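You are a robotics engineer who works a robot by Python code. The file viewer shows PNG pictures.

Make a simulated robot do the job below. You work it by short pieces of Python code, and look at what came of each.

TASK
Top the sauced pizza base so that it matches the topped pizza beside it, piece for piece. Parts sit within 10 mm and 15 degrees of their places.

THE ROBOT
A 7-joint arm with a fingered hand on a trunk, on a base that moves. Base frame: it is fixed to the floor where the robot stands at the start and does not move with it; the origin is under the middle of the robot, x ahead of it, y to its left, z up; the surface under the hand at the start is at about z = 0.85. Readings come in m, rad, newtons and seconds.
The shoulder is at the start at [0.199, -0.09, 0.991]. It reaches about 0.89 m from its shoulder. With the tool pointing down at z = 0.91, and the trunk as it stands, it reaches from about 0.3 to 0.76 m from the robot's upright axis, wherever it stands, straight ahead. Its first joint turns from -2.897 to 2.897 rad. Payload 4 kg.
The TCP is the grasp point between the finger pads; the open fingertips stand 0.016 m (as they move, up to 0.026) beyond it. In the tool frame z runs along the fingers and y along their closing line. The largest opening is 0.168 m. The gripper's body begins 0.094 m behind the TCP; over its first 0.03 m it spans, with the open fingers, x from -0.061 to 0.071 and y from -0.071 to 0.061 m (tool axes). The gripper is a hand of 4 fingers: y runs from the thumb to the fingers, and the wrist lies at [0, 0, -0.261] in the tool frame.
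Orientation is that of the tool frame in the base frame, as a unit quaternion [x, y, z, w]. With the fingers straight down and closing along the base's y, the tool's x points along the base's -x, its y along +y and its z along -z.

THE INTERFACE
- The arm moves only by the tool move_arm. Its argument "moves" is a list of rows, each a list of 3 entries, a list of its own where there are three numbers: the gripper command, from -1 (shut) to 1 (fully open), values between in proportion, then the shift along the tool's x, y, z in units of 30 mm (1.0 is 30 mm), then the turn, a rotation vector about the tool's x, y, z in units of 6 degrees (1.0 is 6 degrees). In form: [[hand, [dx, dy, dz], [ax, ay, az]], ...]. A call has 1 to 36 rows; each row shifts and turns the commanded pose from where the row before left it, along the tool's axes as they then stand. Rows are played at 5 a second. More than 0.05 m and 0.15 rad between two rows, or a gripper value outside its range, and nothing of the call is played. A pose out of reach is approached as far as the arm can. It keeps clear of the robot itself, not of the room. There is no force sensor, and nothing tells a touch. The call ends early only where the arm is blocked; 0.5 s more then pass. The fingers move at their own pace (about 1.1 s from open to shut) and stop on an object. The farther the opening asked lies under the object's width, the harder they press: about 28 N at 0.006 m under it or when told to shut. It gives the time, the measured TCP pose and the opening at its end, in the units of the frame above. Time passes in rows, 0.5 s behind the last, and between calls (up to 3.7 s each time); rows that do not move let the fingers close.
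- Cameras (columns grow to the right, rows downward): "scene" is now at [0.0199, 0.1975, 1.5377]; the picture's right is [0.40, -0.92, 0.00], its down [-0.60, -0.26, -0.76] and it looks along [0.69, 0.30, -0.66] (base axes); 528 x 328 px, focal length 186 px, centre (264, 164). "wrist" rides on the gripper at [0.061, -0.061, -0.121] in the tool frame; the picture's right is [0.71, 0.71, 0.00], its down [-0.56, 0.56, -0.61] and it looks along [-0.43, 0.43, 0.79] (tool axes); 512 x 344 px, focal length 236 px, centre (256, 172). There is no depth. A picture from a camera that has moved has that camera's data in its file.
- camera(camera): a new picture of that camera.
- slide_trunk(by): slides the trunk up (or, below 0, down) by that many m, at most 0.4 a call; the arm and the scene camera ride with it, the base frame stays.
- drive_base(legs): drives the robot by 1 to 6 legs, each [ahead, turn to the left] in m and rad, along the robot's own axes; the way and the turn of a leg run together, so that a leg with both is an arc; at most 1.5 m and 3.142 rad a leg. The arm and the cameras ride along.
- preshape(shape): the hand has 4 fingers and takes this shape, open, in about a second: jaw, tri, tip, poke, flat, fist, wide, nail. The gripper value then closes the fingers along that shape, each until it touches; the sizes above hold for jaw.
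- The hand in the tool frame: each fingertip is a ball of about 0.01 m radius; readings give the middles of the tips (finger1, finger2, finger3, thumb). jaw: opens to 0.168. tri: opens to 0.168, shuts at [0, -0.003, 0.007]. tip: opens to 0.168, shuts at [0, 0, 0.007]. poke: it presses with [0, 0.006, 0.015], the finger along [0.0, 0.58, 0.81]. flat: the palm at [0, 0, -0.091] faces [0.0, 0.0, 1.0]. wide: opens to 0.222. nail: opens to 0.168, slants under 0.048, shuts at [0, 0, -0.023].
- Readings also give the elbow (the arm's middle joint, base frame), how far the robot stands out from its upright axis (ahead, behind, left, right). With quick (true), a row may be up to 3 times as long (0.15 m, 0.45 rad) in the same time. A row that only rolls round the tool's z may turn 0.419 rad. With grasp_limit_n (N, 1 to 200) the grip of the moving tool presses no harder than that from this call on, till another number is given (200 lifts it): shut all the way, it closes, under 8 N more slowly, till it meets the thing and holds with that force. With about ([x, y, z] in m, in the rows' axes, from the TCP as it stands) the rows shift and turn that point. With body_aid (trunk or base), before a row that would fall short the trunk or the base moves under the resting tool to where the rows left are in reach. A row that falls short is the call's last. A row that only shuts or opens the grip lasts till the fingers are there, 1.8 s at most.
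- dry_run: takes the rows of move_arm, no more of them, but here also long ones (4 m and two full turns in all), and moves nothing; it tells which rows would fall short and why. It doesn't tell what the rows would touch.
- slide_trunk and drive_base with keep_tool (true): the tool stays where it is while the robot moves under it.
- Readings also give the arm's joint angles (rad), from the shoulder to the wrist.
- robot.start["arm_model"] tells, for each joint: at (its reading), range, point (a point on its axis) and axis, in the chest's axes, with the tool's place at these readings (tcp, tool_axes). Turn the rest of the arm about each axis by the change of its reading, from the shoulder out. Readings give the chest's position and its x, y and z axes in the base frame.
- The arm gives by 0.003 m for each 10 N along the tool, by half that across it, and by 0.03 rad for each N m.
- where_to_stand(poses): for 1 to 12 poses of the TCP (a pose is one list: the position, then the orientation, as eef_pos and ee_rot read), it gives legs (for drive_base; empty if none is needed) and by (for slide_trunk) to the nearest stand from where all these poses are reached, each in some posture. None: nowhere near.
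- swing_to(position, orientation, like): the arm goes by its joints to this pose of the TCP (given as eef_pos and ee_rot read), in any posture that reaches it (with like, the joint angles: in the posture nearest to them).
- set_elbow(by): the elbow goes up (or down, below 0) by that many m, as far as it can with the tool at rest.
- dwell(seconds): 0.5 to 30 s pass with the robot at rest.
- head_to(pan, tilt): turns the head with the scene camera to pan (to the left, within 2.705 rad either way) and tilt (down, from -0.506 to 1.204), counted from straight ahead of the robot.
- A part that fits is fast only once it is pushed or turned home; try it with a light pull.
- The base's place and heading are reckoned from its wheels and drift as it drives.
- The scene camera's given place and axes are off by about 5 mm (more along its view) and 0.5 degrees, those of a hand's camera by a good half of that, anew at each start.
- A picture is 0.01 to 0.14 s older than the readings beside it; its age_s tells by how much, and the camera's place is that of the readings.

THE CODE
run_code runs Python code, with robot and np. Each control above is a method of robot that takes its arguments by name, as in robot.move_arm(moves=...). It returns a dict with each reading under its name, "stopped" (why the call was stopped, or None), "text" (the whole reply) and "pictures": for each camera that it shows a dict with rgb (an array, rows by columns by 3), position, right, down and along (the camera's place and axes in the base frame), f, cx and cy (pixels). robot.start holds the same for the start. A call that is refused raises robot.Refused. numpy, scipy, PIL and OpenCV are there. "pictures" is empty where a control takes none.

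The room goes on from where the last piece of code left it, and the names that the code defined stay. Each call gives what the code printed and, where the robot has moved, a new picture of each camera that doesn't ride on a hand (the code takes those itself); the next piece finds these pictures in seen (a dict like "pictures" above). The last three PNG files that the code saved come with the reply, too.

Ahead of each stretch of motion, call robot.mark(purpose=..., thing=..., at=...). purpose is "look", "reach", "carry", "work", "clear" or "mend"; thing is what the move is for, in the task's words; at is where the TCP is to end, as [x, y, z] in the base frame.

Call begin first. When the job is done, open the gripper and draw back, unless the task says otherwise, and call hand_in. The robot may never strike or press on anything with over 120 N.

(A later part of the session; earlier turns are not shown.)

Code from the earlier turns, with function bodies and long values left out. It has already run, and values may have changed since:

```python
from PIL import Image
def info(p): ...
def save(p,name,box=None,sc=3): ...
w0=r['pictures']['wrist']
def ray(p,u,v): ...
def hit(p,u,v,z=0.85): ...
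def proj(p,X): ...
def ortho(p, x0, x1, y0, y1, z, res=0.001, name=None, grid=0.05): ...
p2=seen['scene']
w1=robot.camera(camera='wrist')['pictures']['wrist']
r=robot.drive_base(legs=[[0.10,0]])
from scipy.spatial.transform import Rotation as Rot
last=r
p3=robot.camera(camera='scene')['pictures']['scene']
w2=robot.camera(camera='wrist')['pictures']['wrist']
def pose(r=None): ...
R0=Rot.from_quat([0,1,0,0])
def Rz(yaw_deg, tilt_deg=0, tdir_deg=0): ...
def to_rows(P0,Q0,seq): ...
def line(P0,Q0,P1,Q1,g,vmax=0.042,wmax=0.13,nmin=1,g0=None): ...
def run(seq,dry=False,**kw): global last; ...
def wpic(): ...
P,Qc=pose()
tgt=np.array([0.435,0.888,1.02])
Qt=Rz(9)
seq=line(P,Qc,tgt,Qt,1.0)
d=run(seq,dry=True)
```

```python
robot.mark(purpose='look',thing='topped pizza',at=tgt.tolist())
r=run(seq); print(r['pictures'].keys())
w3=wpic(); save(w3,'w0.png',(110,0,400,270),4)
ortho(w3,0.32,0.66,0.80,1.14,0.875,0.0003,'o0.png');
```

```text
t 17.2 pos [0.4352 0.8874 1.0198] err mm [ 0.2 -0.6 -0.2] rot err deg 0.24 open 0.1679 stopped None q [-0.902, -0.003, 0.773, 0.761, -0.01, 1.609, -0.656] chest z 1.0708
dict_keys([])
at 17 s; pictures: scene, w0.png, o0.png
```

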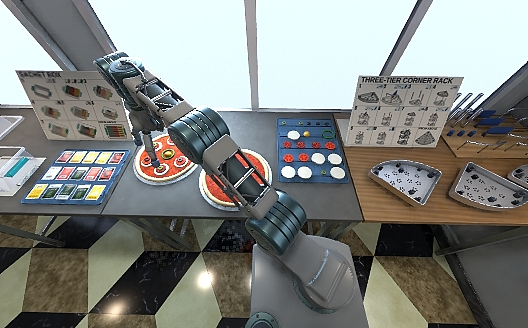

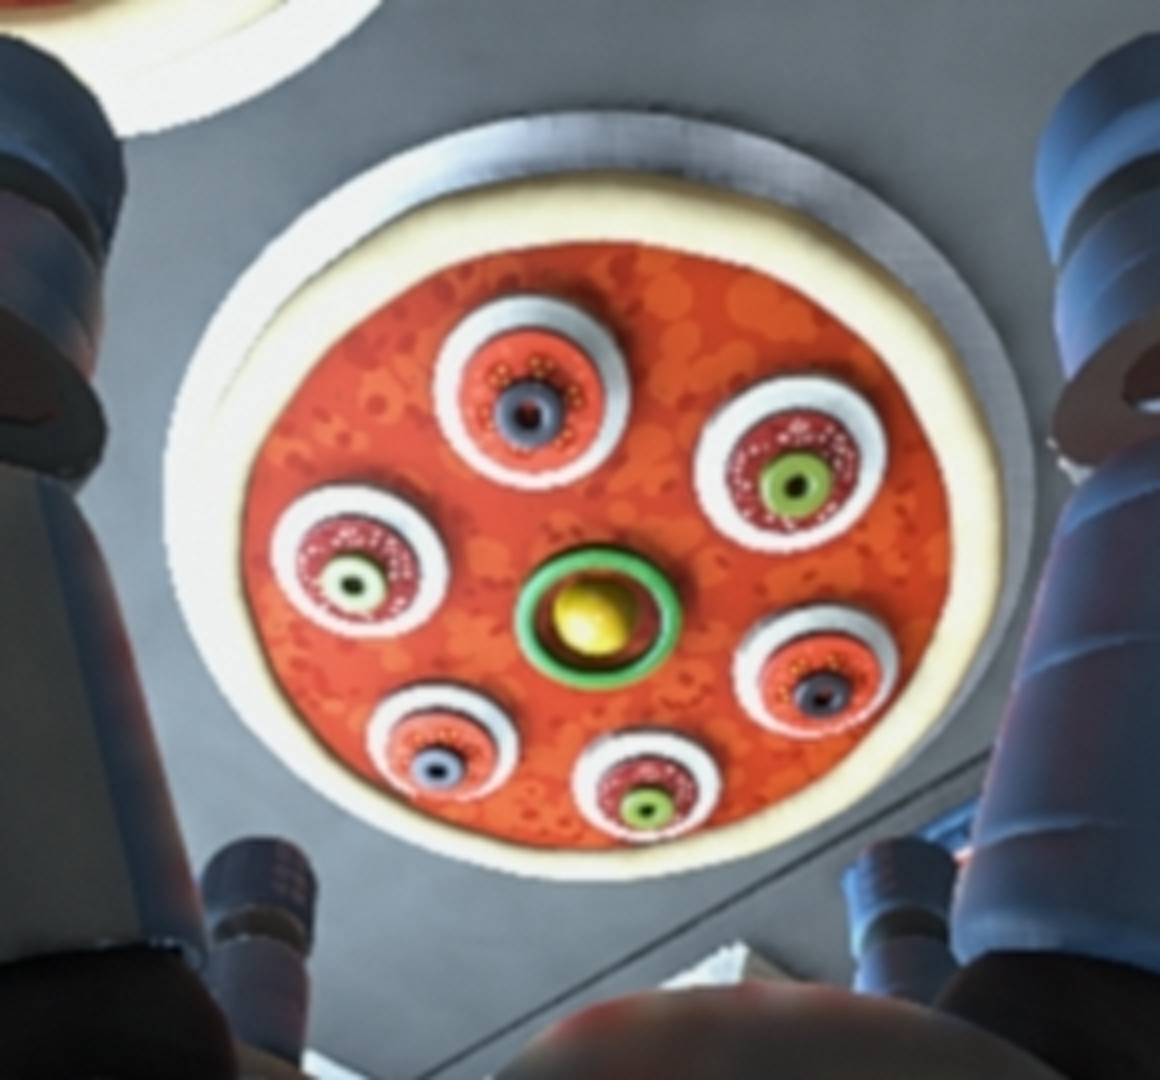

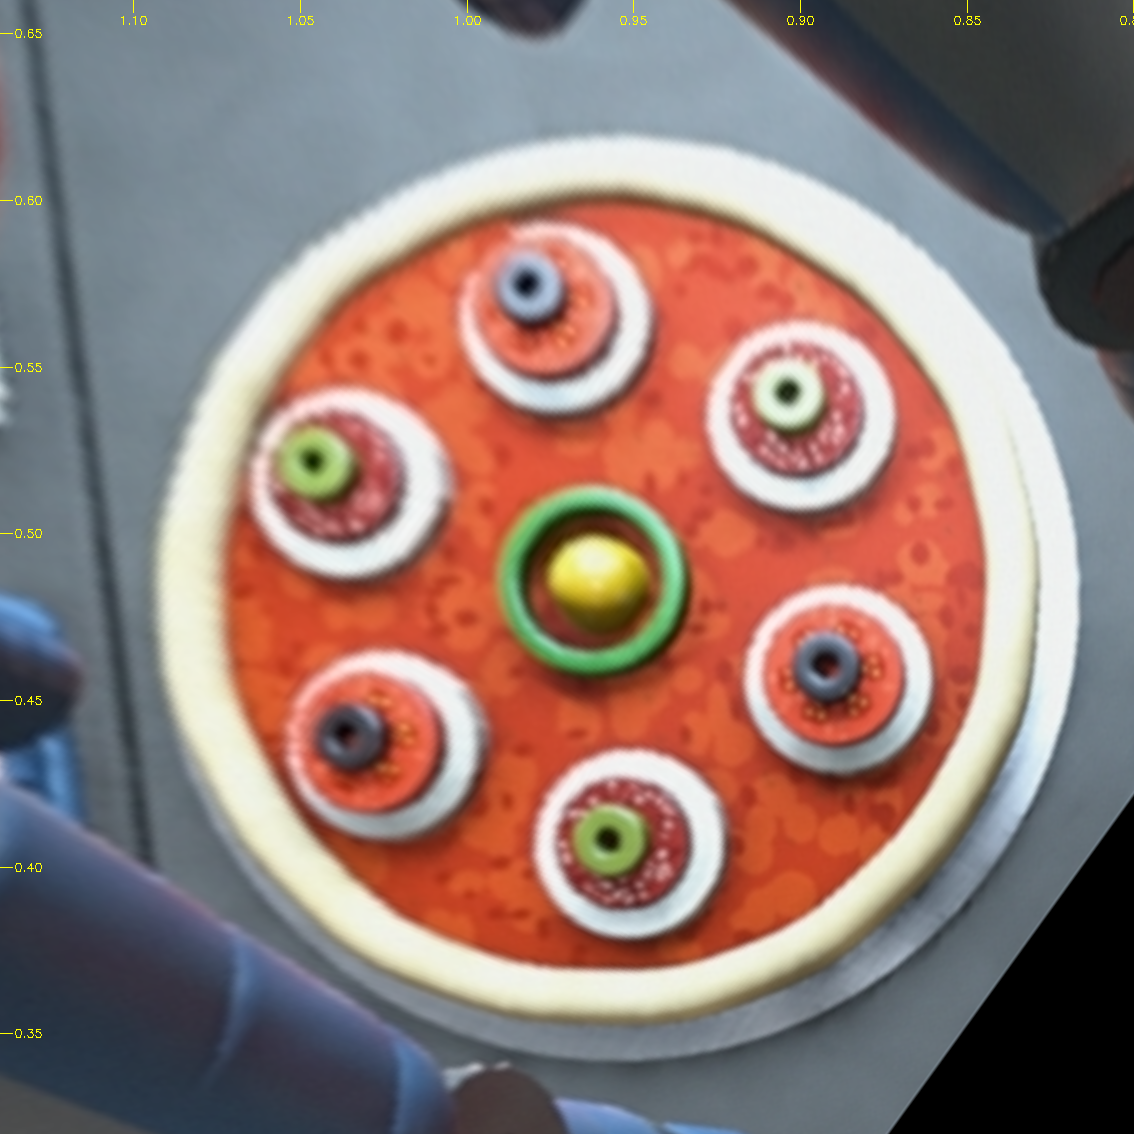

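```python
def avgpic(cam,n=6):
    ps=[robot.camera(camera=cam)['pictures'][cam] for _ in range(n)]
    p=dict(ps[-1]); p['rgb']=np.mean([q['rgb'].astype(float) for q in ps],0).round().astype(np.uint8)
    print('noise',np.std(ps[0]['rgb'].astype(float)-ps[-1]['rgb']))
    return p
w3=avgpic('wrist'); p4=avgpic('scene')
def tri(obs):
    A=np.zeros((3,3));b=np.zeros(3)
    for o,d in obs:
        d=d/np.linalg.norm(d); M=np.eye(3)-np.outer(d,d); A+=M;b+=M@o
    X=np.linalg.solve(A,b)
    res=[np.linalg.norm(np.cross(X-o,d/np.linalg.norm(d))) for o,d in obs]
    return X,np.round(np.array(res)*1000,1)
def rayto(p,X): o=np.array(p['position']); return o,np.array(X)-o
print(info(w2));print(info(w3))
print(tri([rayto(w3,[0.5424,0.9036,0.875]),rayto(w2,[0.5463,0.9151,0.865])]))
print(tri([rayto(w3,[0.4608,0.8922,0.875]),rayto(w2,[0.4644,0.9053,0.865])]))
ortho(w2,0.40,0.62,0.80,1.02,0.875,0.0003,'o1.png');
ortho(p4,0.42,0.88,0.16,0.56,0.86,0.0004,'o0.png');
```

```text
noise 3.251844925536733
noise 1.0699569624528205
{'position': [0.3075, 0.4726, 1.2298], 'right': [-0.8107, 0.5855, -0.0019], 'down': [0.4609, 0.6403, 0.6145], 'along': [0.361, 0.4973, -0.789], 'f': 236.5, 'cx': 256.0, 'cy': 172.0, 'age_s': 0.023, 'rgb': (344, 512, 3)}
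{'position': [0.3851, 0.8169, 1.1405], 'right': [-0.81, 0.5865, -0.0009], 'down': [0.4631, 0.6406, 0.6125], 'along': [0.3598, 0.4956, -0.7904], 'f': 236.5, 'cx': 256.0, 'cy': 172.0, 'age_s': 0.026, 'rgb': (344, 512, 3)}
(array([0.54103026, 0.90345304, 0.87510269]), array([1.1, 1.1]))
(array([0.45996082, 0.89184522, 0.8763867 ]), array([0.4, 0.4]))
at 17 s; pictures: o1.png, o0.png
```

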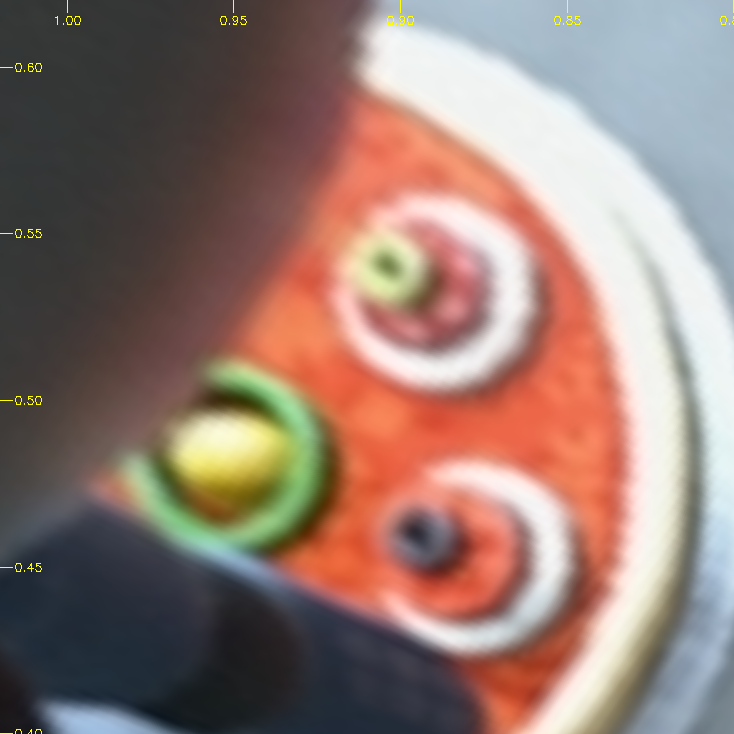

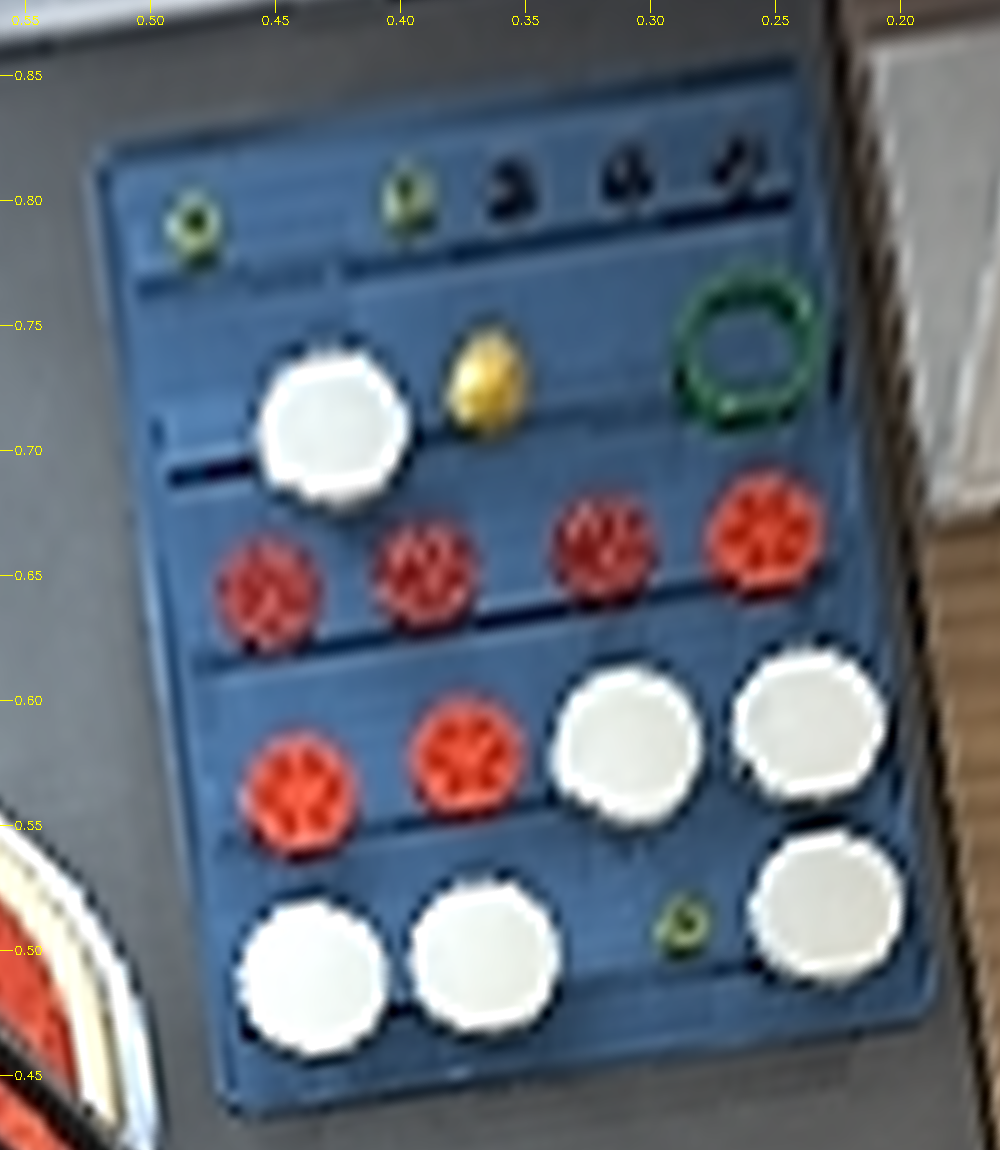

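```python
from scipy.ndimage import map_coordinates
from scipy.optimize import least_squares
def samp(p,X,ch):
    uv=proj(p,X); im=ch(p['rgb'].astype(float))
    return map_coordinates(im,[uv[...,1],uv[...,0]],order=3,mode='nearest')
def edgepts(p,c,r,z,ch,sign,w=0.004,angs=None):
    angs=np.arange(0,360,6) if angs is None else np.asarray(angs)
    rr=np.linspace(r-w,r+w,41); a=np.radians(angs)
    X=np.stack([c[0]+np.outer(np.cos(a),rr),c[1]+np.outer(np.sin(a),rr),np.full((len(a),len(rr)),z)],-1)
    v=samp(p,X,ch); g=sign*np.gradient(v,axis=1)
    k=g[:,1:-1].argmax(1)+1; st=g[np.arange(len(a)),k]
    return X[np.arange(len(a)),k][:,:2],st
def fitc(pts,c,r,fixr=False):
    f=lambda q:np.hypot(pts[:,0]-q[0],pts[:,1]-q[1])-(r if fixr else q[2])
    s=least_squares(f,[c[0],c[1],r],loss='soft_l1',f_scale=0.0004,x_scale=0.001)
    return s.x,np.median(np.abs(s.fun))
def circ(p,c,r,z,ch,sign,w=0.004,angs=None,it=3,fixr=False):
    for i in range(it):
        pts,st=edgepts(p,c,r,z,ch,sign,w,angs); pts=pts[st>0.35*np.median(st)]
        q,e=fitc(pts,c,r,fixr); c=q[:2]; r=q[2]; w=max(0.002,w*0.7)
    return np.round(q,4),round(e*1000,2)
G=lambda im:im[...,1]; B=lambda im:im[...,2]; Rch=lambda im:im[...,0]; LUM=lambda im:im.mean(-1)
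o=lambda c,r:(0.66-r*0.0003,1.14-c*0.0003)
moz=[(556,318),(802,417),(838,680),(630,845),(386,746),(350,484)]
sl=[(545,312),(797,408),(835,674),(622,842),(368,743),(337,473)]
ol=[(526,284),(788,392),(826,664),(608,839),(345,733),(312,460)]
cam=np.array(w3['position'])
for i in range(6):
    print(i,'moz',circ(w3,o(*moz[i]),0.0285,0.875,B,-1),'slice',circ(w3,o(*sl[i]),0.021,0.875,G,1,0.003),'ol',np.round(o(*ol[i]),4))
print('ring',circ(w3,o(592,580),0.028,0.875,G,-1,0.003), circ(w3,o(592,580),0.021,0.875,G,1,0.003))
print('sauce',circ(w3,o(605,580),0.115,0.875,G,1,0.006))
print('plate',circ(w3,o(620,598),0.138,0.875,LUM,-1,0.006,angs=np.arange(-150,10,4)))
for w in (w1,w2):
    print('base sauce',circ(w,(0.432,0.638),0.119,0.865,G,1,0.008,it=4))
    print('base plate',circ(w,(0.428,0.635),0.146,0.865,LUM,-1,0.008,it=4))
    print(w['position'])
```

```text
0 moz (array([0.5649, 0.9737, 0.0283]), np.float64(0.2)) slice (array([0.567 , 0.9759, 0.0219]), np.float64(0.31)) ol [0.5748 0.9822]
1 moz (array([0.5354, 0.8999, 0.0281]), np.float64(0.1)) slice (array([0.5369, 0.9008, 0.0204]), np.float64(0.2)) ol [0.5424 0.9036]
2 moz (array([0.4566, 0.8887, 0.028 ]), np.float64(0.1)) slice (array([0.4572, 0.8898, 0.0216]), np.float64(0.18)) ol [0.4608 0.8922]
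3 moz (array([0.4072, 0.9514, 0.0283]), np.float64(0.19)) slice (array([0.407 , 0.9529, 0.0204]), np.float64(0.19)) ol [0.4083 0.9576]
4 moz (array([0.4369, 1.0254, 0.0284]), np.float64(0.25)) slice (array([0.437 , 1.0283, 0.022 ]), np.float64(0.2)) ol [0.4401 1.0365]
5 moz (array([0.5156, 1.0361, 0.0284]), np.float64(0.22)) slice (array([0.5167, 1.0389, 0.0206]), np.float64(0.41)) ol [0.522  1.0464]
ring (array([0.4864, 0.9632, 0.028 ]), np.float64(0.1)) (array([0.4865, 0.9629, 0.0217]), np.float64(0.15))
sauce (array([0.4854, 0.9592, 0.116 ]), np.float64(0.71))
plate (array([0.4808, 0.9549, 0.1384]), np.float64(0.14))
base sauce (array([0.4311, 0.6408, 0.1218]), np.float64(1.07))
base plate (array([0.4234, 0.6343, 0.1455]), np.float64(0.15))
[0.2106 0.4574 1.2291]
base sauce (array([0.4328, 0.6414, 0.122 ]), np.float64(1.08))
base plate (array([0.4277, 0.6353, 0.1459]), np.float64(0.27))
[0.3075 0.4726 1.2298]
at 17 s; pictures: none, as the robot has not moved
```

```python
a=ortho(w3,0.45,0.53,0.928,1.008,0.86,0.00016)
b=ortho(w2,0.45,0.53,0.928,1.008,0.86,0.00016)
c=ortho(w2,0.68,0.76,0.32,0.40,0.86,0.00016)
d=ortho(w0,0.68,0.76,0.325,0.405,0.86,0.00016)
n=min(x.shape[0] for x in (a,b,c,d)); m=min(x.shape[1] for x in (a,b,c,d))
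Image.fromarray(np.vstack([np.hstack([a[:n,:m],b[:n,:m]]),np.hstack([c[:n,:m],d[:n,:m]])])).save('o0.png')
save(w2,'w0.png',(0,0,190,190),6)
save(w0,'w1.png',(140,110,330,280),6)
```

```text
at 17 s; pictures: o0.png, w0.png, w1.png
```

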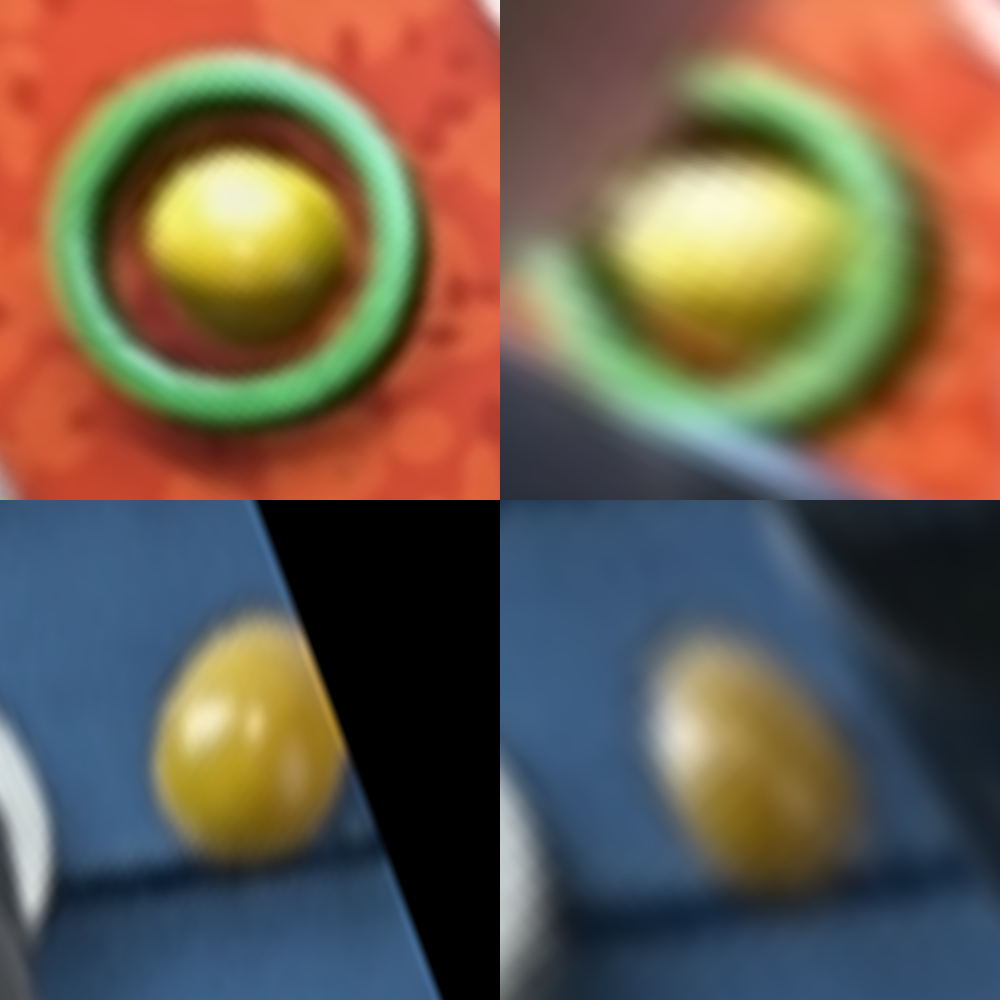

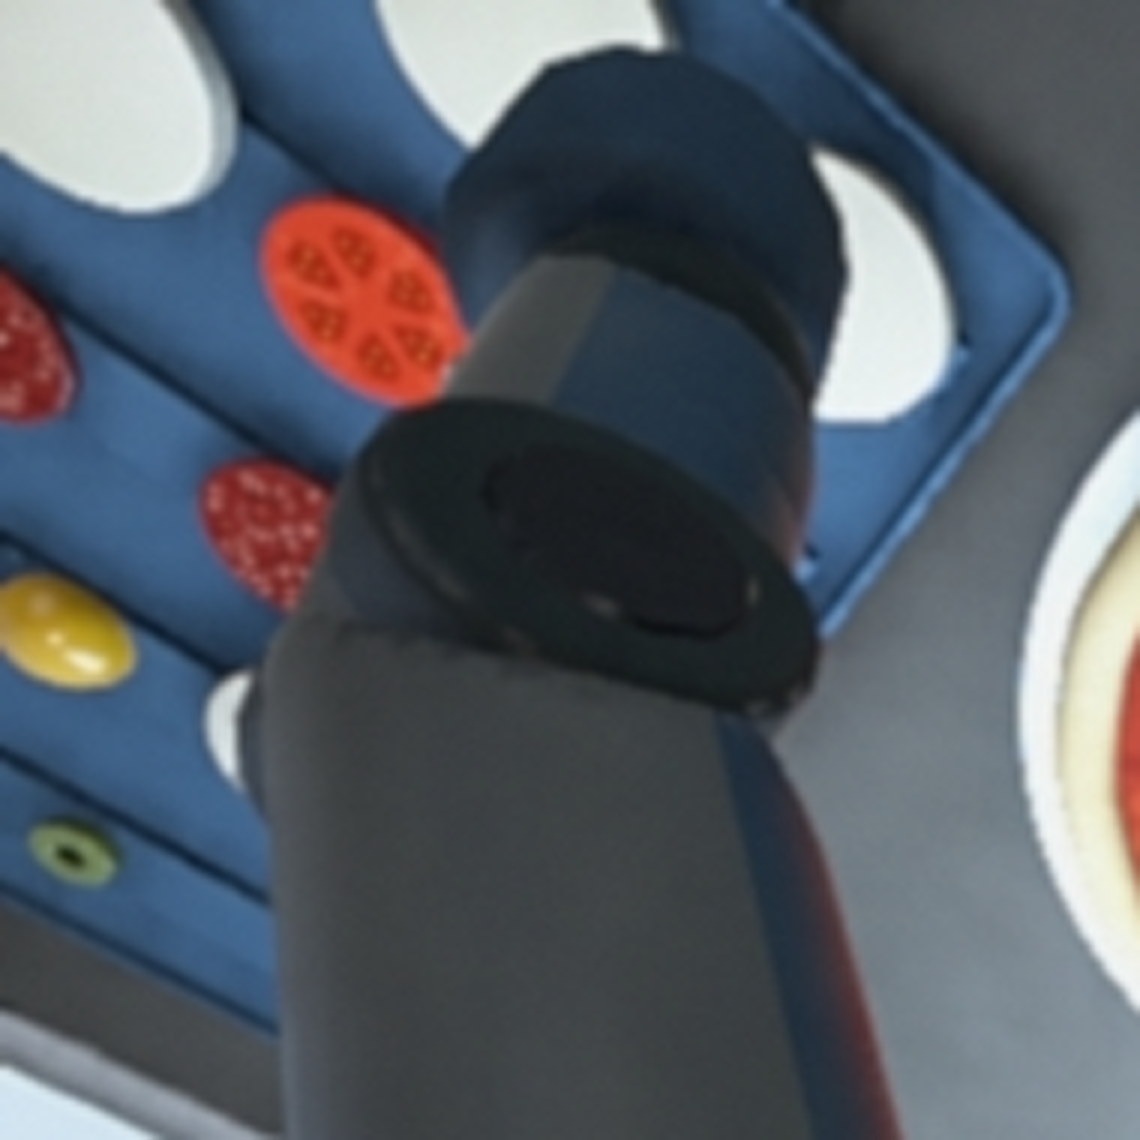

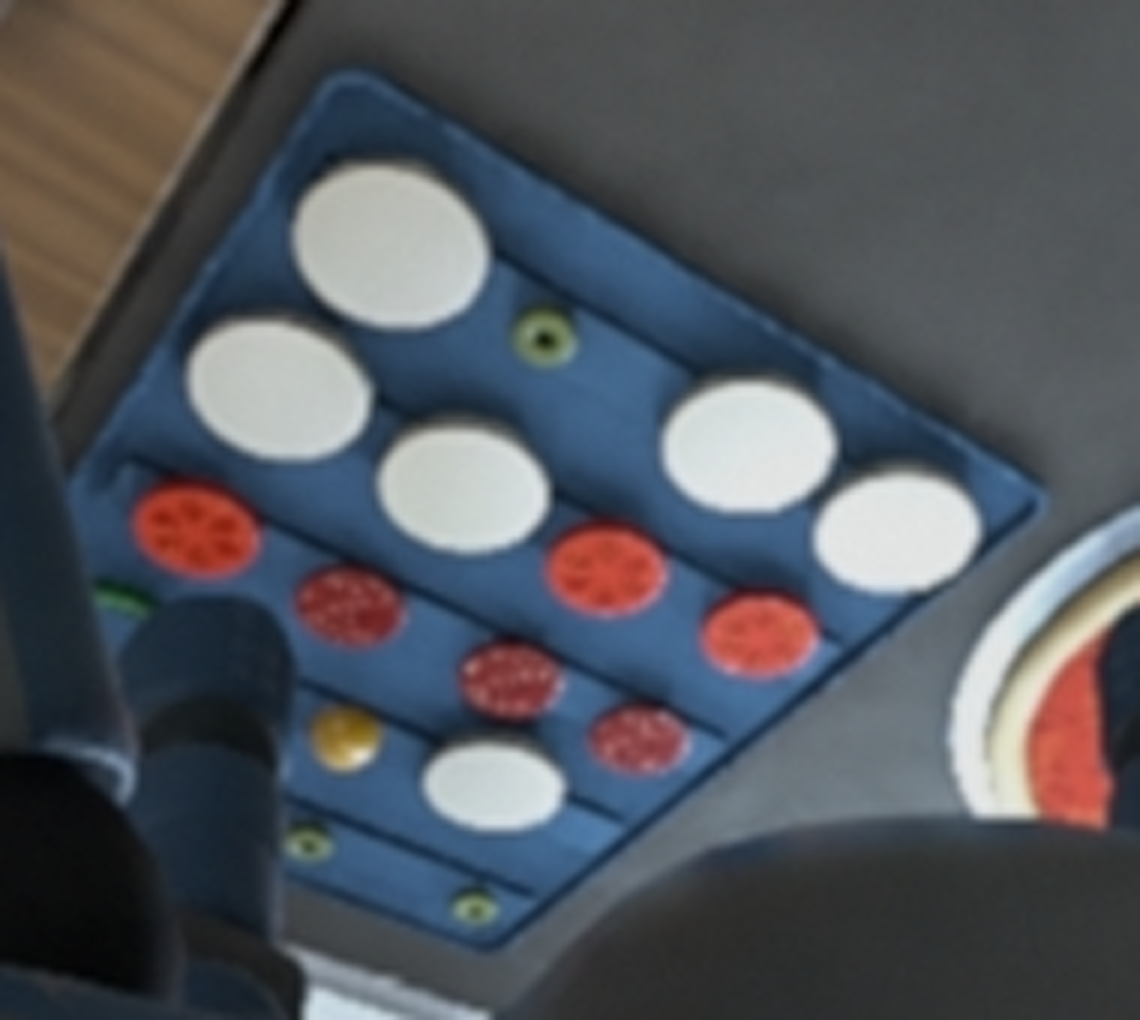

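```python
robot.mark(purpose='reach',thing='first mozzarella slice',at=[0.50,0.35,1.04])
last=robot.preshape(shape='tip'); print(last['fingertips'],last['opening'])
P,Qc=pose()
seq=line(P,Qc,np.array([0.50,0.35,1.04]),Rz(-37),1.0)
r=run(seq); print(r['fingertips'])
w4=avgpic('wrist'); save(w4,'w0.png',None,3)
ortho(w4,0.42,0.88,0.16,0.56,0.86,0.0004,'o0.png');
```

```text
[[0.1211, 0.0007, -0.0094], [0.0001, 0.0926, 0.0074], [-0.1207, 0.0001, -0.0087], [0.0005, -0.0924, 0.0069]] 0.1679
t 22.0 pos [0.4984 0.3488 1.0397] err mm [-1.6 -1.2 -0.3] rot err deg 0.18 open 0.1679 stopped None q [-0.157, 0.372, -0.37, 2.161, 0.003, 1.356, -0.984] chest z 1.0705
[[0.1244, -0.0003, -0.0132], [0.0001, 0.0926, 0.0074], [-0.1241, 0.0002, -0.0127], [0.0005, -0.0924, 0.0069]]
noise 1.8892635384231018
at 22 s; pictures: scene, w0.png, o0.png
```

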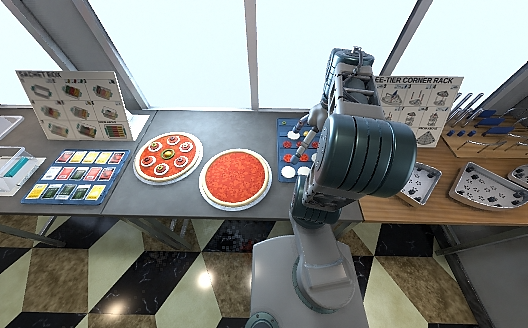

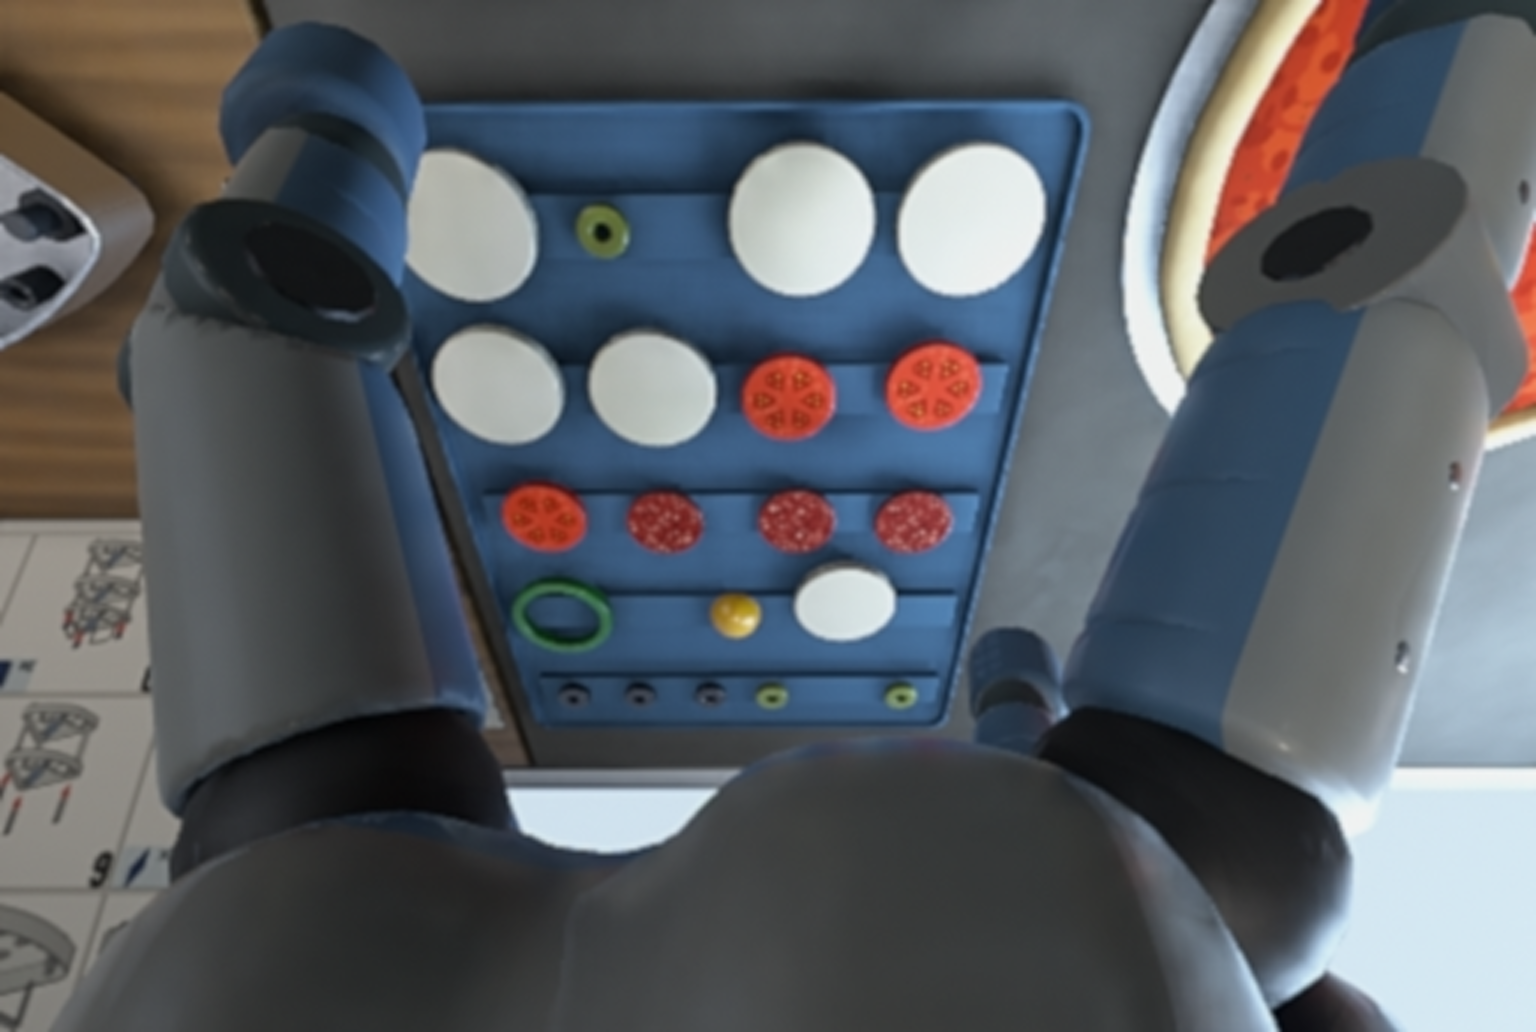

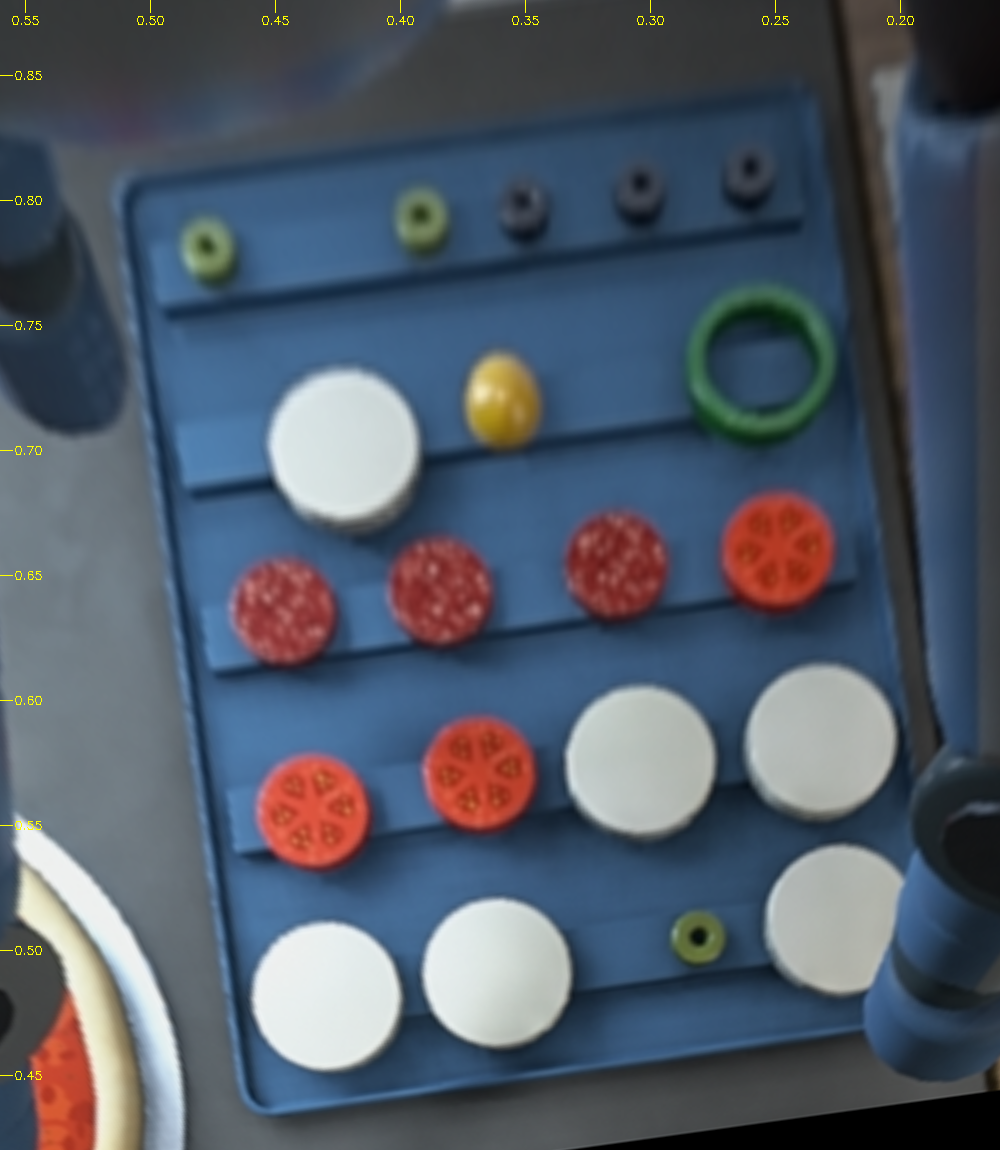

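```python
o=lambda c,r:(0.88-r*0.0004,0.56-c*0.0004)
RmB=lambda im:im[...,0]-im[...,2]
GmB=lambda im:im[...,1]-im[...,2]
init=dict(M1=(327,996),M2=(497,973),M3=(839,919),M4=(641,761),M5=(821,740),M6=(345,446),T1=(313,811),T2=(480,773),T3=(778,551),P1=(283,610),P2=(440,591),P3=(616,564),Y=(503,400),R=(761,364),G1=(698,937),G2=(207,248),G3=(421,218),B1=(523,207),B2=(640,190),B3=(749,175))
rad=dict(M=0.030,T=0.0225,P=0.021,Y=0.016,R=0.030,G=0.011,B=0.0105)
chs=dict(M=(Rch,-1),T=(RmB,-1),P=(RmB,-1),Y=(RmB,-1),R=(GmB,-1),G=(GmB,-1),B=(B,1))
fit4={}
for k,v in init.items():
    q=circ(w4,o(*v),rad[k[0]],0.86,*chs[k[0]],w=0.004 if k=='Y' else 0.003); fit4[k]=q[0]; print(k,q)
print(info(w4))
for k,c in dict(T2=(0.572,0.367),G3=(0.79,0.39),P2=(0.643,0.384)).items():
    q=circ(w2,c,rad[k[0]],0.86,*chs[k[0]],w=0.005,it=4); print(k,q, tri([rayto(w2,[*q[0][:2],0.86]),rayto(w4,[*fit4[k][:2],0.86])]))
for k in ['M1','M2','M4','M5','M6','T1','T2','T3','P1','P2','P3']:
    q=circ(p4,fit4[k][:2]+[0.006,0.005],rad[k[0]],0.86,*chs[k[0]],w=0.005,it=4); print(k,q, np.round((q[0]-fit4[k])*1000,1))
ortho(w2,0.42,0.88,0.16,0.56,0.86,0.0004,'o0.png');
```

```text
M1 (array([0.4817, 0.4297, 0.0296]), np.float64(0.09))
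M2 (array([0.491 , 0.3613, 0.0296]), np.float64(0.1))
M3 (array([0.5127, 0.2241, 0.0295]), np.float64(0.21))
M4 (array([0.576 , 0.3038, 0.0297]), np.float64(0.15))
M5 (array([0.5845, 0.2315, 0.0299]), np.float64(0.19))
M6 (array([0.7023, 0.4227, 0.0297]), np.float64(0.2))
T1 (array([0.5551, 0.4346, 0.0224]), np.float64(0.2))
T2 (array([0.5704, 0.3682, 0.0224]), np.float64(0.1))
T3 (array([0.6594, 0.2492, 0.0226]), np.float64(0.4))
P1 (array([0.6354, 0.4463, 0.021 ]), np.float64(0.35))
P2 (array([0.6435, 0.384 , 0.021 ]), np.float64(0.31))
P3 (array([0.654 , 0.3136, 0.0209]), np.float64(0.29))
Y (array([0.7192, 0.3592, 0.016 ]), np.float64(1.14))
R (array([0.734 , 0.2562, 0.0309]), np.float64(0.82))
G1 (array([0.505 , 0.281 , 0.0105]), np.float64(0.11))
G2 (array([0.7799, 0.4764, 0.0114]), np.float64(0.92))
G3 (array([0.7916, 0.3915, 0.0113]), np.float64(0.86))
B1 (array([0.7936, 0.3507, 0.0107]), np.float64(0.32))
B2 (array([0.8001, 0.3047, 0.0106]), np.float64(0.37))
B3 (array([0.8061, 0.2615, 0.0103]), np.float64(0.16))
{'position': [0.4116, 0.3368, 1.1623], 'right': [-0.1373, 0.9905, 0.0006], 'down': [0.7846, 0.1084, 0.6104], 'along': [0.6046, 0.0842, -0.7921], 'f': 236.5, 'cx': 256.0, 'cy': 172.0, 'age_s': 0.026, 'rgb': (344, 512, 3)}
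T2 (array([0.5735, 0.3666, 0.0216]), np.float64(0.4)) (array([0.56832679, 0.36800826, 0.86575662]), array([0.9, 0.9]))
G3 (array([0.7936, 0.3919, 0.0115]), np.float64(1.1)) (array([0.7935759 , 0.39178443, 0.85922994]), array([0.6, 0.6]))
P2 (array([0.6452, 0.385 , 0.0215]), np.float64(0.18)) (array([0.64562959, 0.3845292 , 0.85843612]), array([0.8, 0.8]))
M1 (array([0.4887, 0.4347, 0.0298]), np.float64(0.45)) [7.  5.  0.2]
M2 (array([0.4973, 0.3663, 0.0298]), np.float64(0.41)) [6.3 5.  0.2]
M4 (array([0.5822, 0.3091, 0.0299]), np.float64(0.79)) [6.2 5.3 0.2]
M5 (array([0.5905, 0.2366, 0.0299]), np.float64(0.49)) [6.  5.1 0. ]
M6 (array([0.7092, 0.427 , 0.0295]), np.float64(0.53)) [ 6.9  4.3 -0.2]
T1 (array([0.5615, 0.4399, 0.022 ]), np.float64(0.45)) [ 6.4  5.3 -0.4]
T2 (array([0.5763, 0.3735, 0.0221]), np.float64(0.41)) [ 5.9  5.3 -0.3]
T3 (array([0.6658, 0.2545, 0.0227]), np.float64(0.51)) [6.4 5.3 0.1]
P1 (array([0.6419, 0.4524, 0.0206]), np.float64(0.38)) [ 6.5  6.1 -0.4]
P2 (array([0.6493, 0.3896, 0.0203]), np.float64(0.49)) [ 5.8  5.6 -0.7]
P3 (array([0.6599, 0.3189, 0.0204]), np.float64(0.4)) [ 5.9  5.3 -0.5]
at 22 s; pictures: o0.png
```

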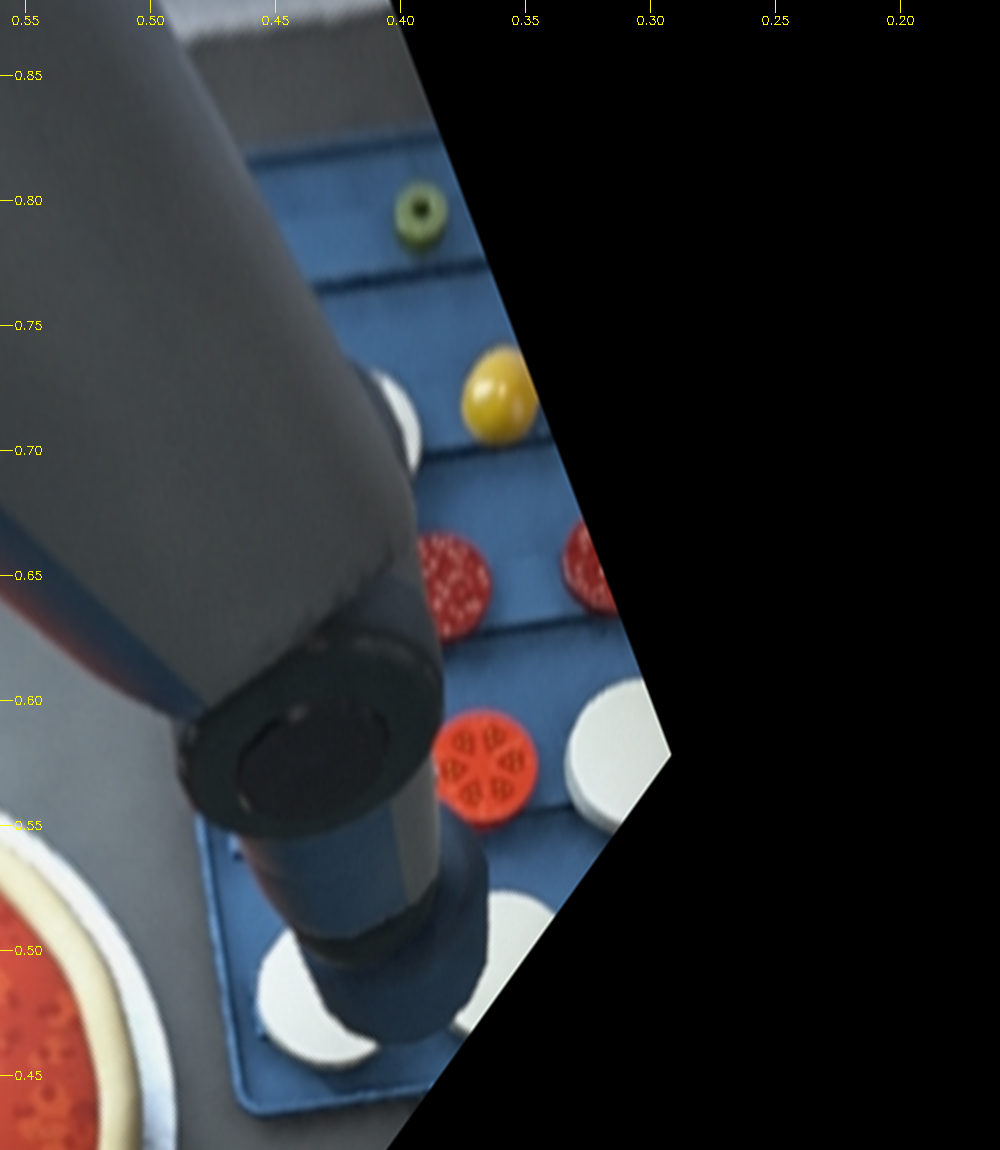

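```python
gv=lambda w:w/0.084-1
P,Qc=pose()
tg=np.array([0.4905,0.3612,0.905])
robot.mark(purpose='reach',thing='first mozzarella slice',at=[0.4905,0.3612,0.871])
r=run(line(P,Qc,tg,Rz(-37),gv(0.072),vmax=0.035)); print(r['fingertips'])
w5=avgpic('wrist'); save(w5,'w0.png',None,3)
ortho(w5,0.42,0.70,0.22,0.50,0.86,0.00025,'o0.png');
print(info(w5))
```

```text
t 23.6 pos [0.4891 0.3609 0.9059] err mm [-1.4 -0.3  0.9] rot err deg 0.18 open 0.0744 stopped None q [-0.178, 0.354, -0.201, 2.517, 0.003, 0.829, -0.944] chest z 1.0705
[[0.1244, -0.0003, -0.0132], [0.0, 0.0486, 0.0068], [-0.1241, 0.0002, -0.0127], [-0.0001, -0.0472, 0.0073]]
noise 1.3354739191237883
{'position': [0.4036, 0.3483, 1.0276], 'right': [-0.1389, 0.9904, 0.0004], 'down': [0.7839, 0.1097, 0.611], 'along': [0.6051, 0.0852, -0.7916], 'f': 236.5, 'cx': 256.0, 'cy': 172.0, 'age_s': 0.037, 'rgb': (344, 512, 3)}
at 24 s; pictures: scene, w0.png, o0.png
```

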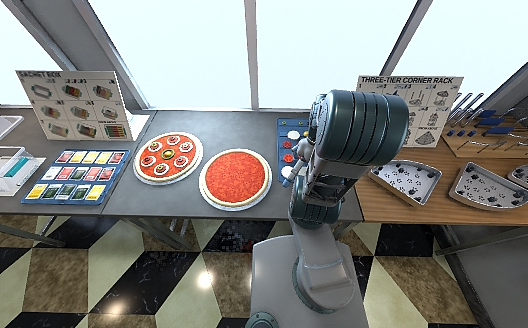

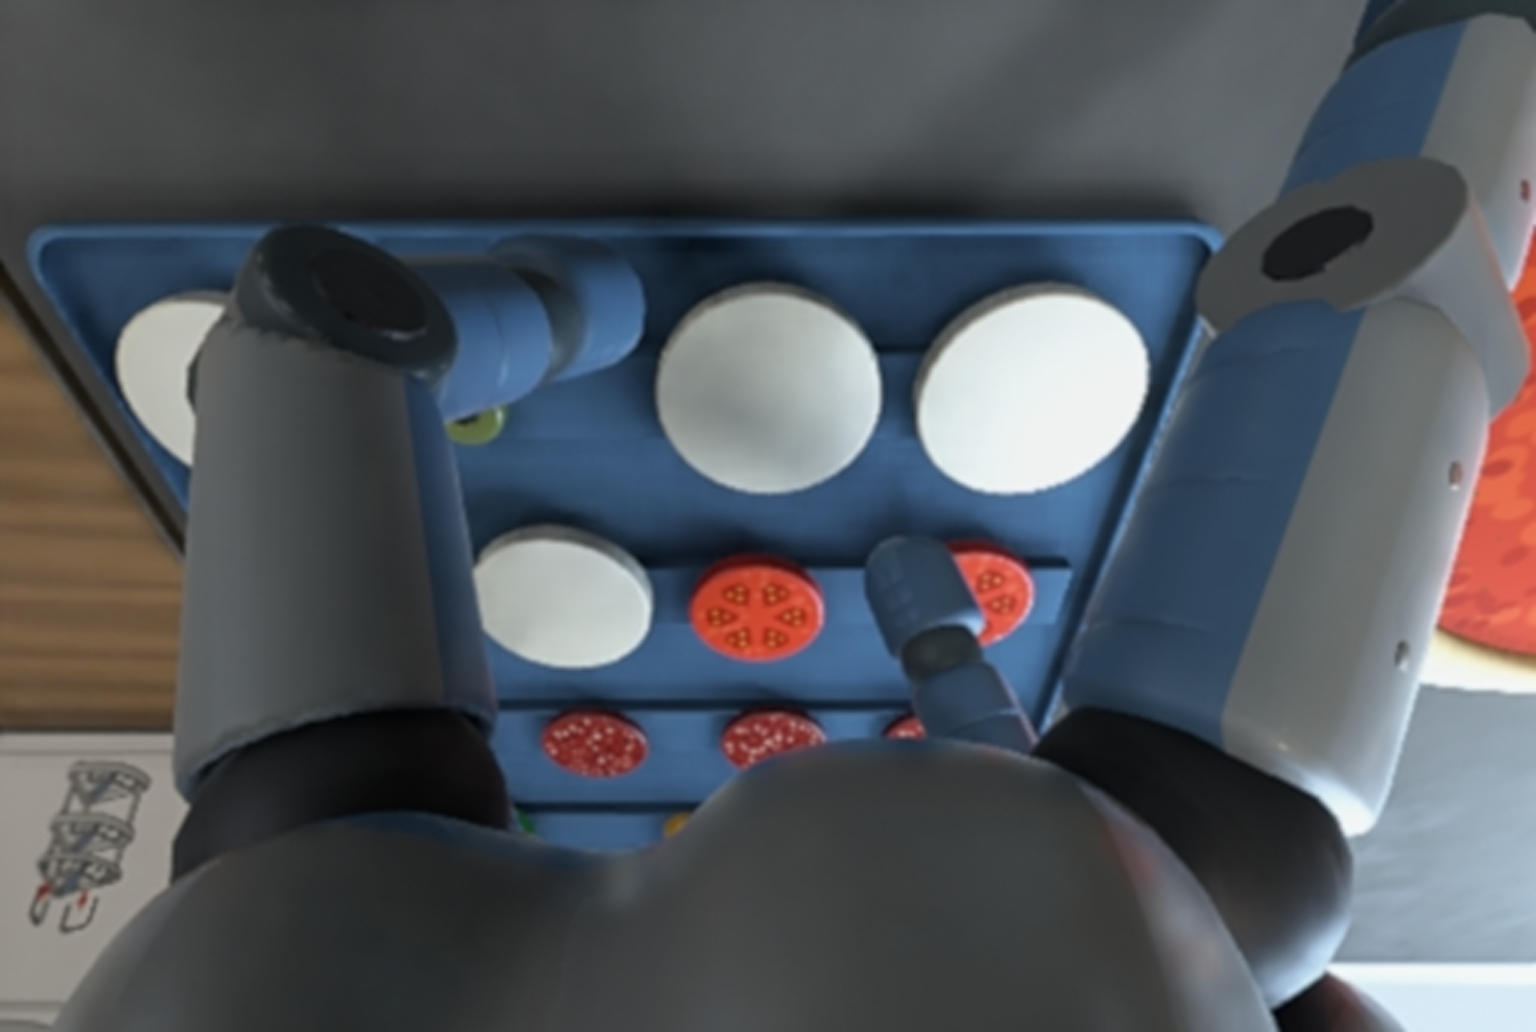

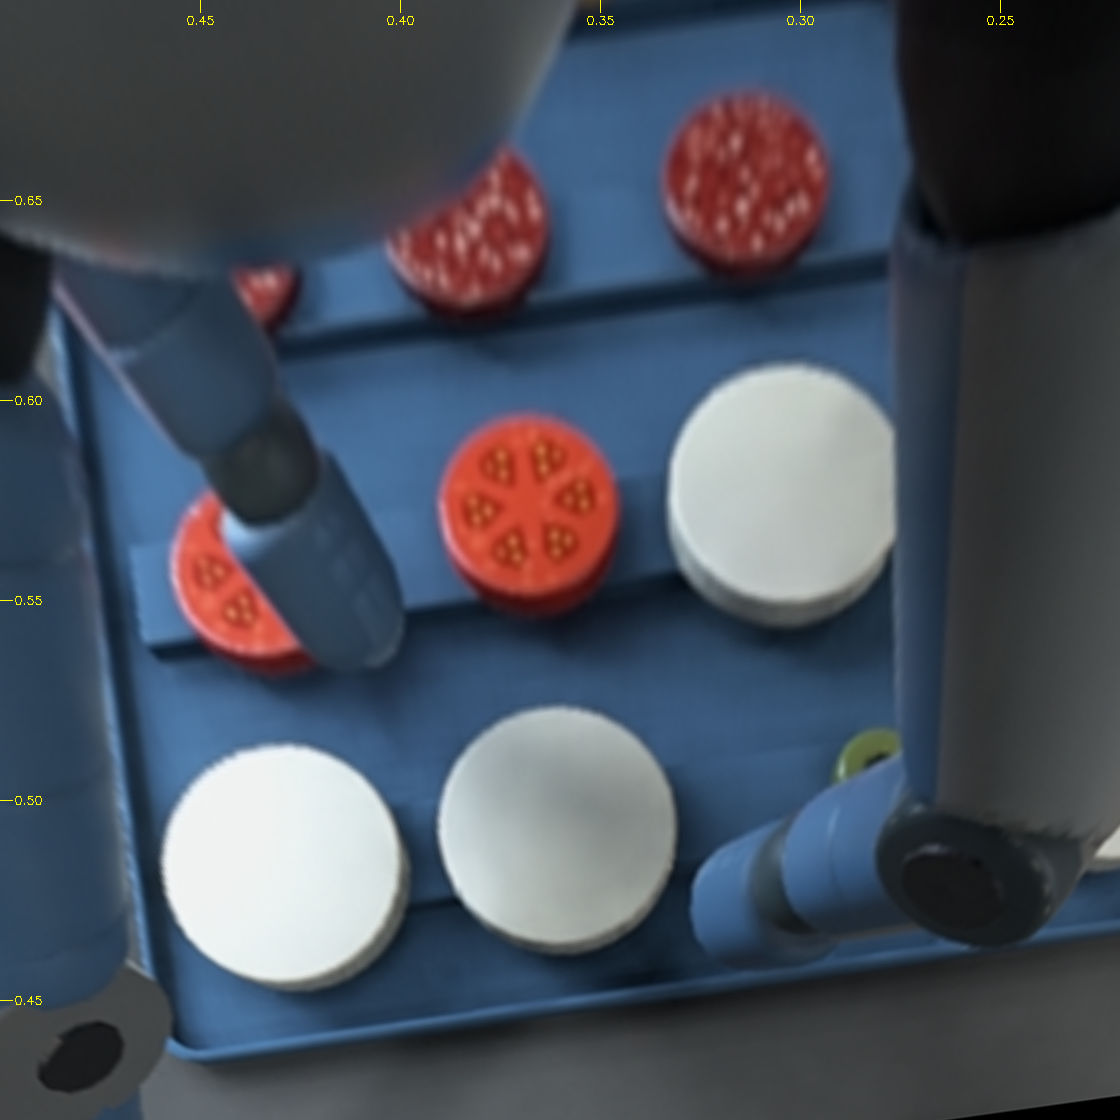

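```python
def farangs(p,c,half=100):
    a=np.degrees(np.arctan2(c[1]-p['position'][1],c[0]-p['position'][0])); return np.arange(a-half,a+half+1,4)
def both(p,c,r,ch,sign,z=0.86,w=0.003):
    fa=farangs(p,c,85)
    top=circ(p,c,r,z,ch,sign,w,fa,fixr=True); bot=circ(p,c,r,z,ch,sign,w,fa+180,fixr=True)
    return top,bot
res={}
for k,r_ in dict(M1=0.0297,M2=0.0297,T2=0.0224,P3=0.0208,M4=0.0297).items():
    a=circ(w4,fit4[k][:2],r_,0.86,*chs[k[0]],0.003,farangs(w4,fit4[k],90),fixr=True)
    b=circ(w5,fit4[k][:2]+[0.002,0],r_,0.86,*chs[k[0]],0.003,farangs(w5,fit4[k],90),fixr=True)
    print(k,a,b,tri([rayto(w4,[*a[0][:2],0.86]),rayto(w5,[*b[0][:2],0.86])]))
# profiles along u through free places of the tray
TH=np.radians(8.1); U=np.array([np.cos(TH),np.sin(TH)]); V=np.array([-np.sin(TH),np.cos(TH)])
import matplotlib; matplotlib.use('Agg'); import matplotlib.pyplot as plt
fig,ax=plt.subplots(3,1,figsize=(16,11))
for p,n in((w4,'w4'),(w5,'w5')):
    for a_,(u0,u1,vs) in zip(ax,[(0.485,0.56,(0.32,0.325)),(0.58,0.64,(0.252,0.256)),(0.66,0.72,(0.245,0.258))]):
        us=np.arange(u0,u1,0.0002); pr=0
        for v in np.linspace(*vs,5):
            XY=np.outer(us,U)+v*V; pr=pr+samp(p,np.c_[XY,np.full(len(us),0.856)],B)/5
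        a_.plot(us,pr,label=n); a_.grid(True,which='both'); a_.set_xticks(np.arange(u0,u1,0.004))
    cp=np.array(p['position']); print(n,'cam u,v,z',cp[:2]@U,cp[:2]@V,cp[2])
ax[0].legend(); plt.tight_layout(); plt.savefig('o0.png')
print({k:np.round([v[:2]@U,v[:2]@V],4).tolist() for k,v in fit4.items()})
```

```text
M1 (array([0.4816, 0.4296, 0.0297]), np.float64(0.1)) (array([0.4841, 0.4298, 0.0297]), np.float64(0.11)) (array([0.48028106, 0.42683379, 0.86724292]), array([0.6, 0.6]))
M2 (array([0.4909, 0.3614, 0.0297]), np.float64(0.1)) (array([0.4935, 0.3608, 0.0297]), np.float64(0.09)) (array([0.48836834, 0.36035112, 0.86960254]), array([0.3, 0.3]))
T2 (array([0.5704, 0.3682, 0.0224]), np.float64(0.11)) (array([0.573 , 0.3679, 0.0224]), np.float64(0.2)) (array([0.56756608, 0.36745526, 0.86538775]), array([0.2, 0.2]))
P3 (array([0.6544, 0.3136, 0.0208]), np.float64(0.15)) (array([0.6555, 0.3135, 0.0208]), np.float64(0.25)) (array([0.65318173, 0.31376814, 0.86153239]), array([0.1, 0.1]))
M4 (array([0.5759, 0.3038, 0.0297]), np.float64(0.1)) (array([0.5789, 0.3035, 0.0297]), np.float64(0.3)) (array([0.57298656, 0.3046957 , 0.86554773]), array([0.3, 0.3]))
Traceback (most recent call last):
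  File "code16", line 15, in <module>
    import matplotlib; matplotlib.use('Agg'); import matplotlib.pyplot as plt
    ^^^^^^^^^^^^^^^^^
ModuleNotFoundError: No module named 'matplotlib'
at 24 s; pictures: none, as the robot has not moved
```

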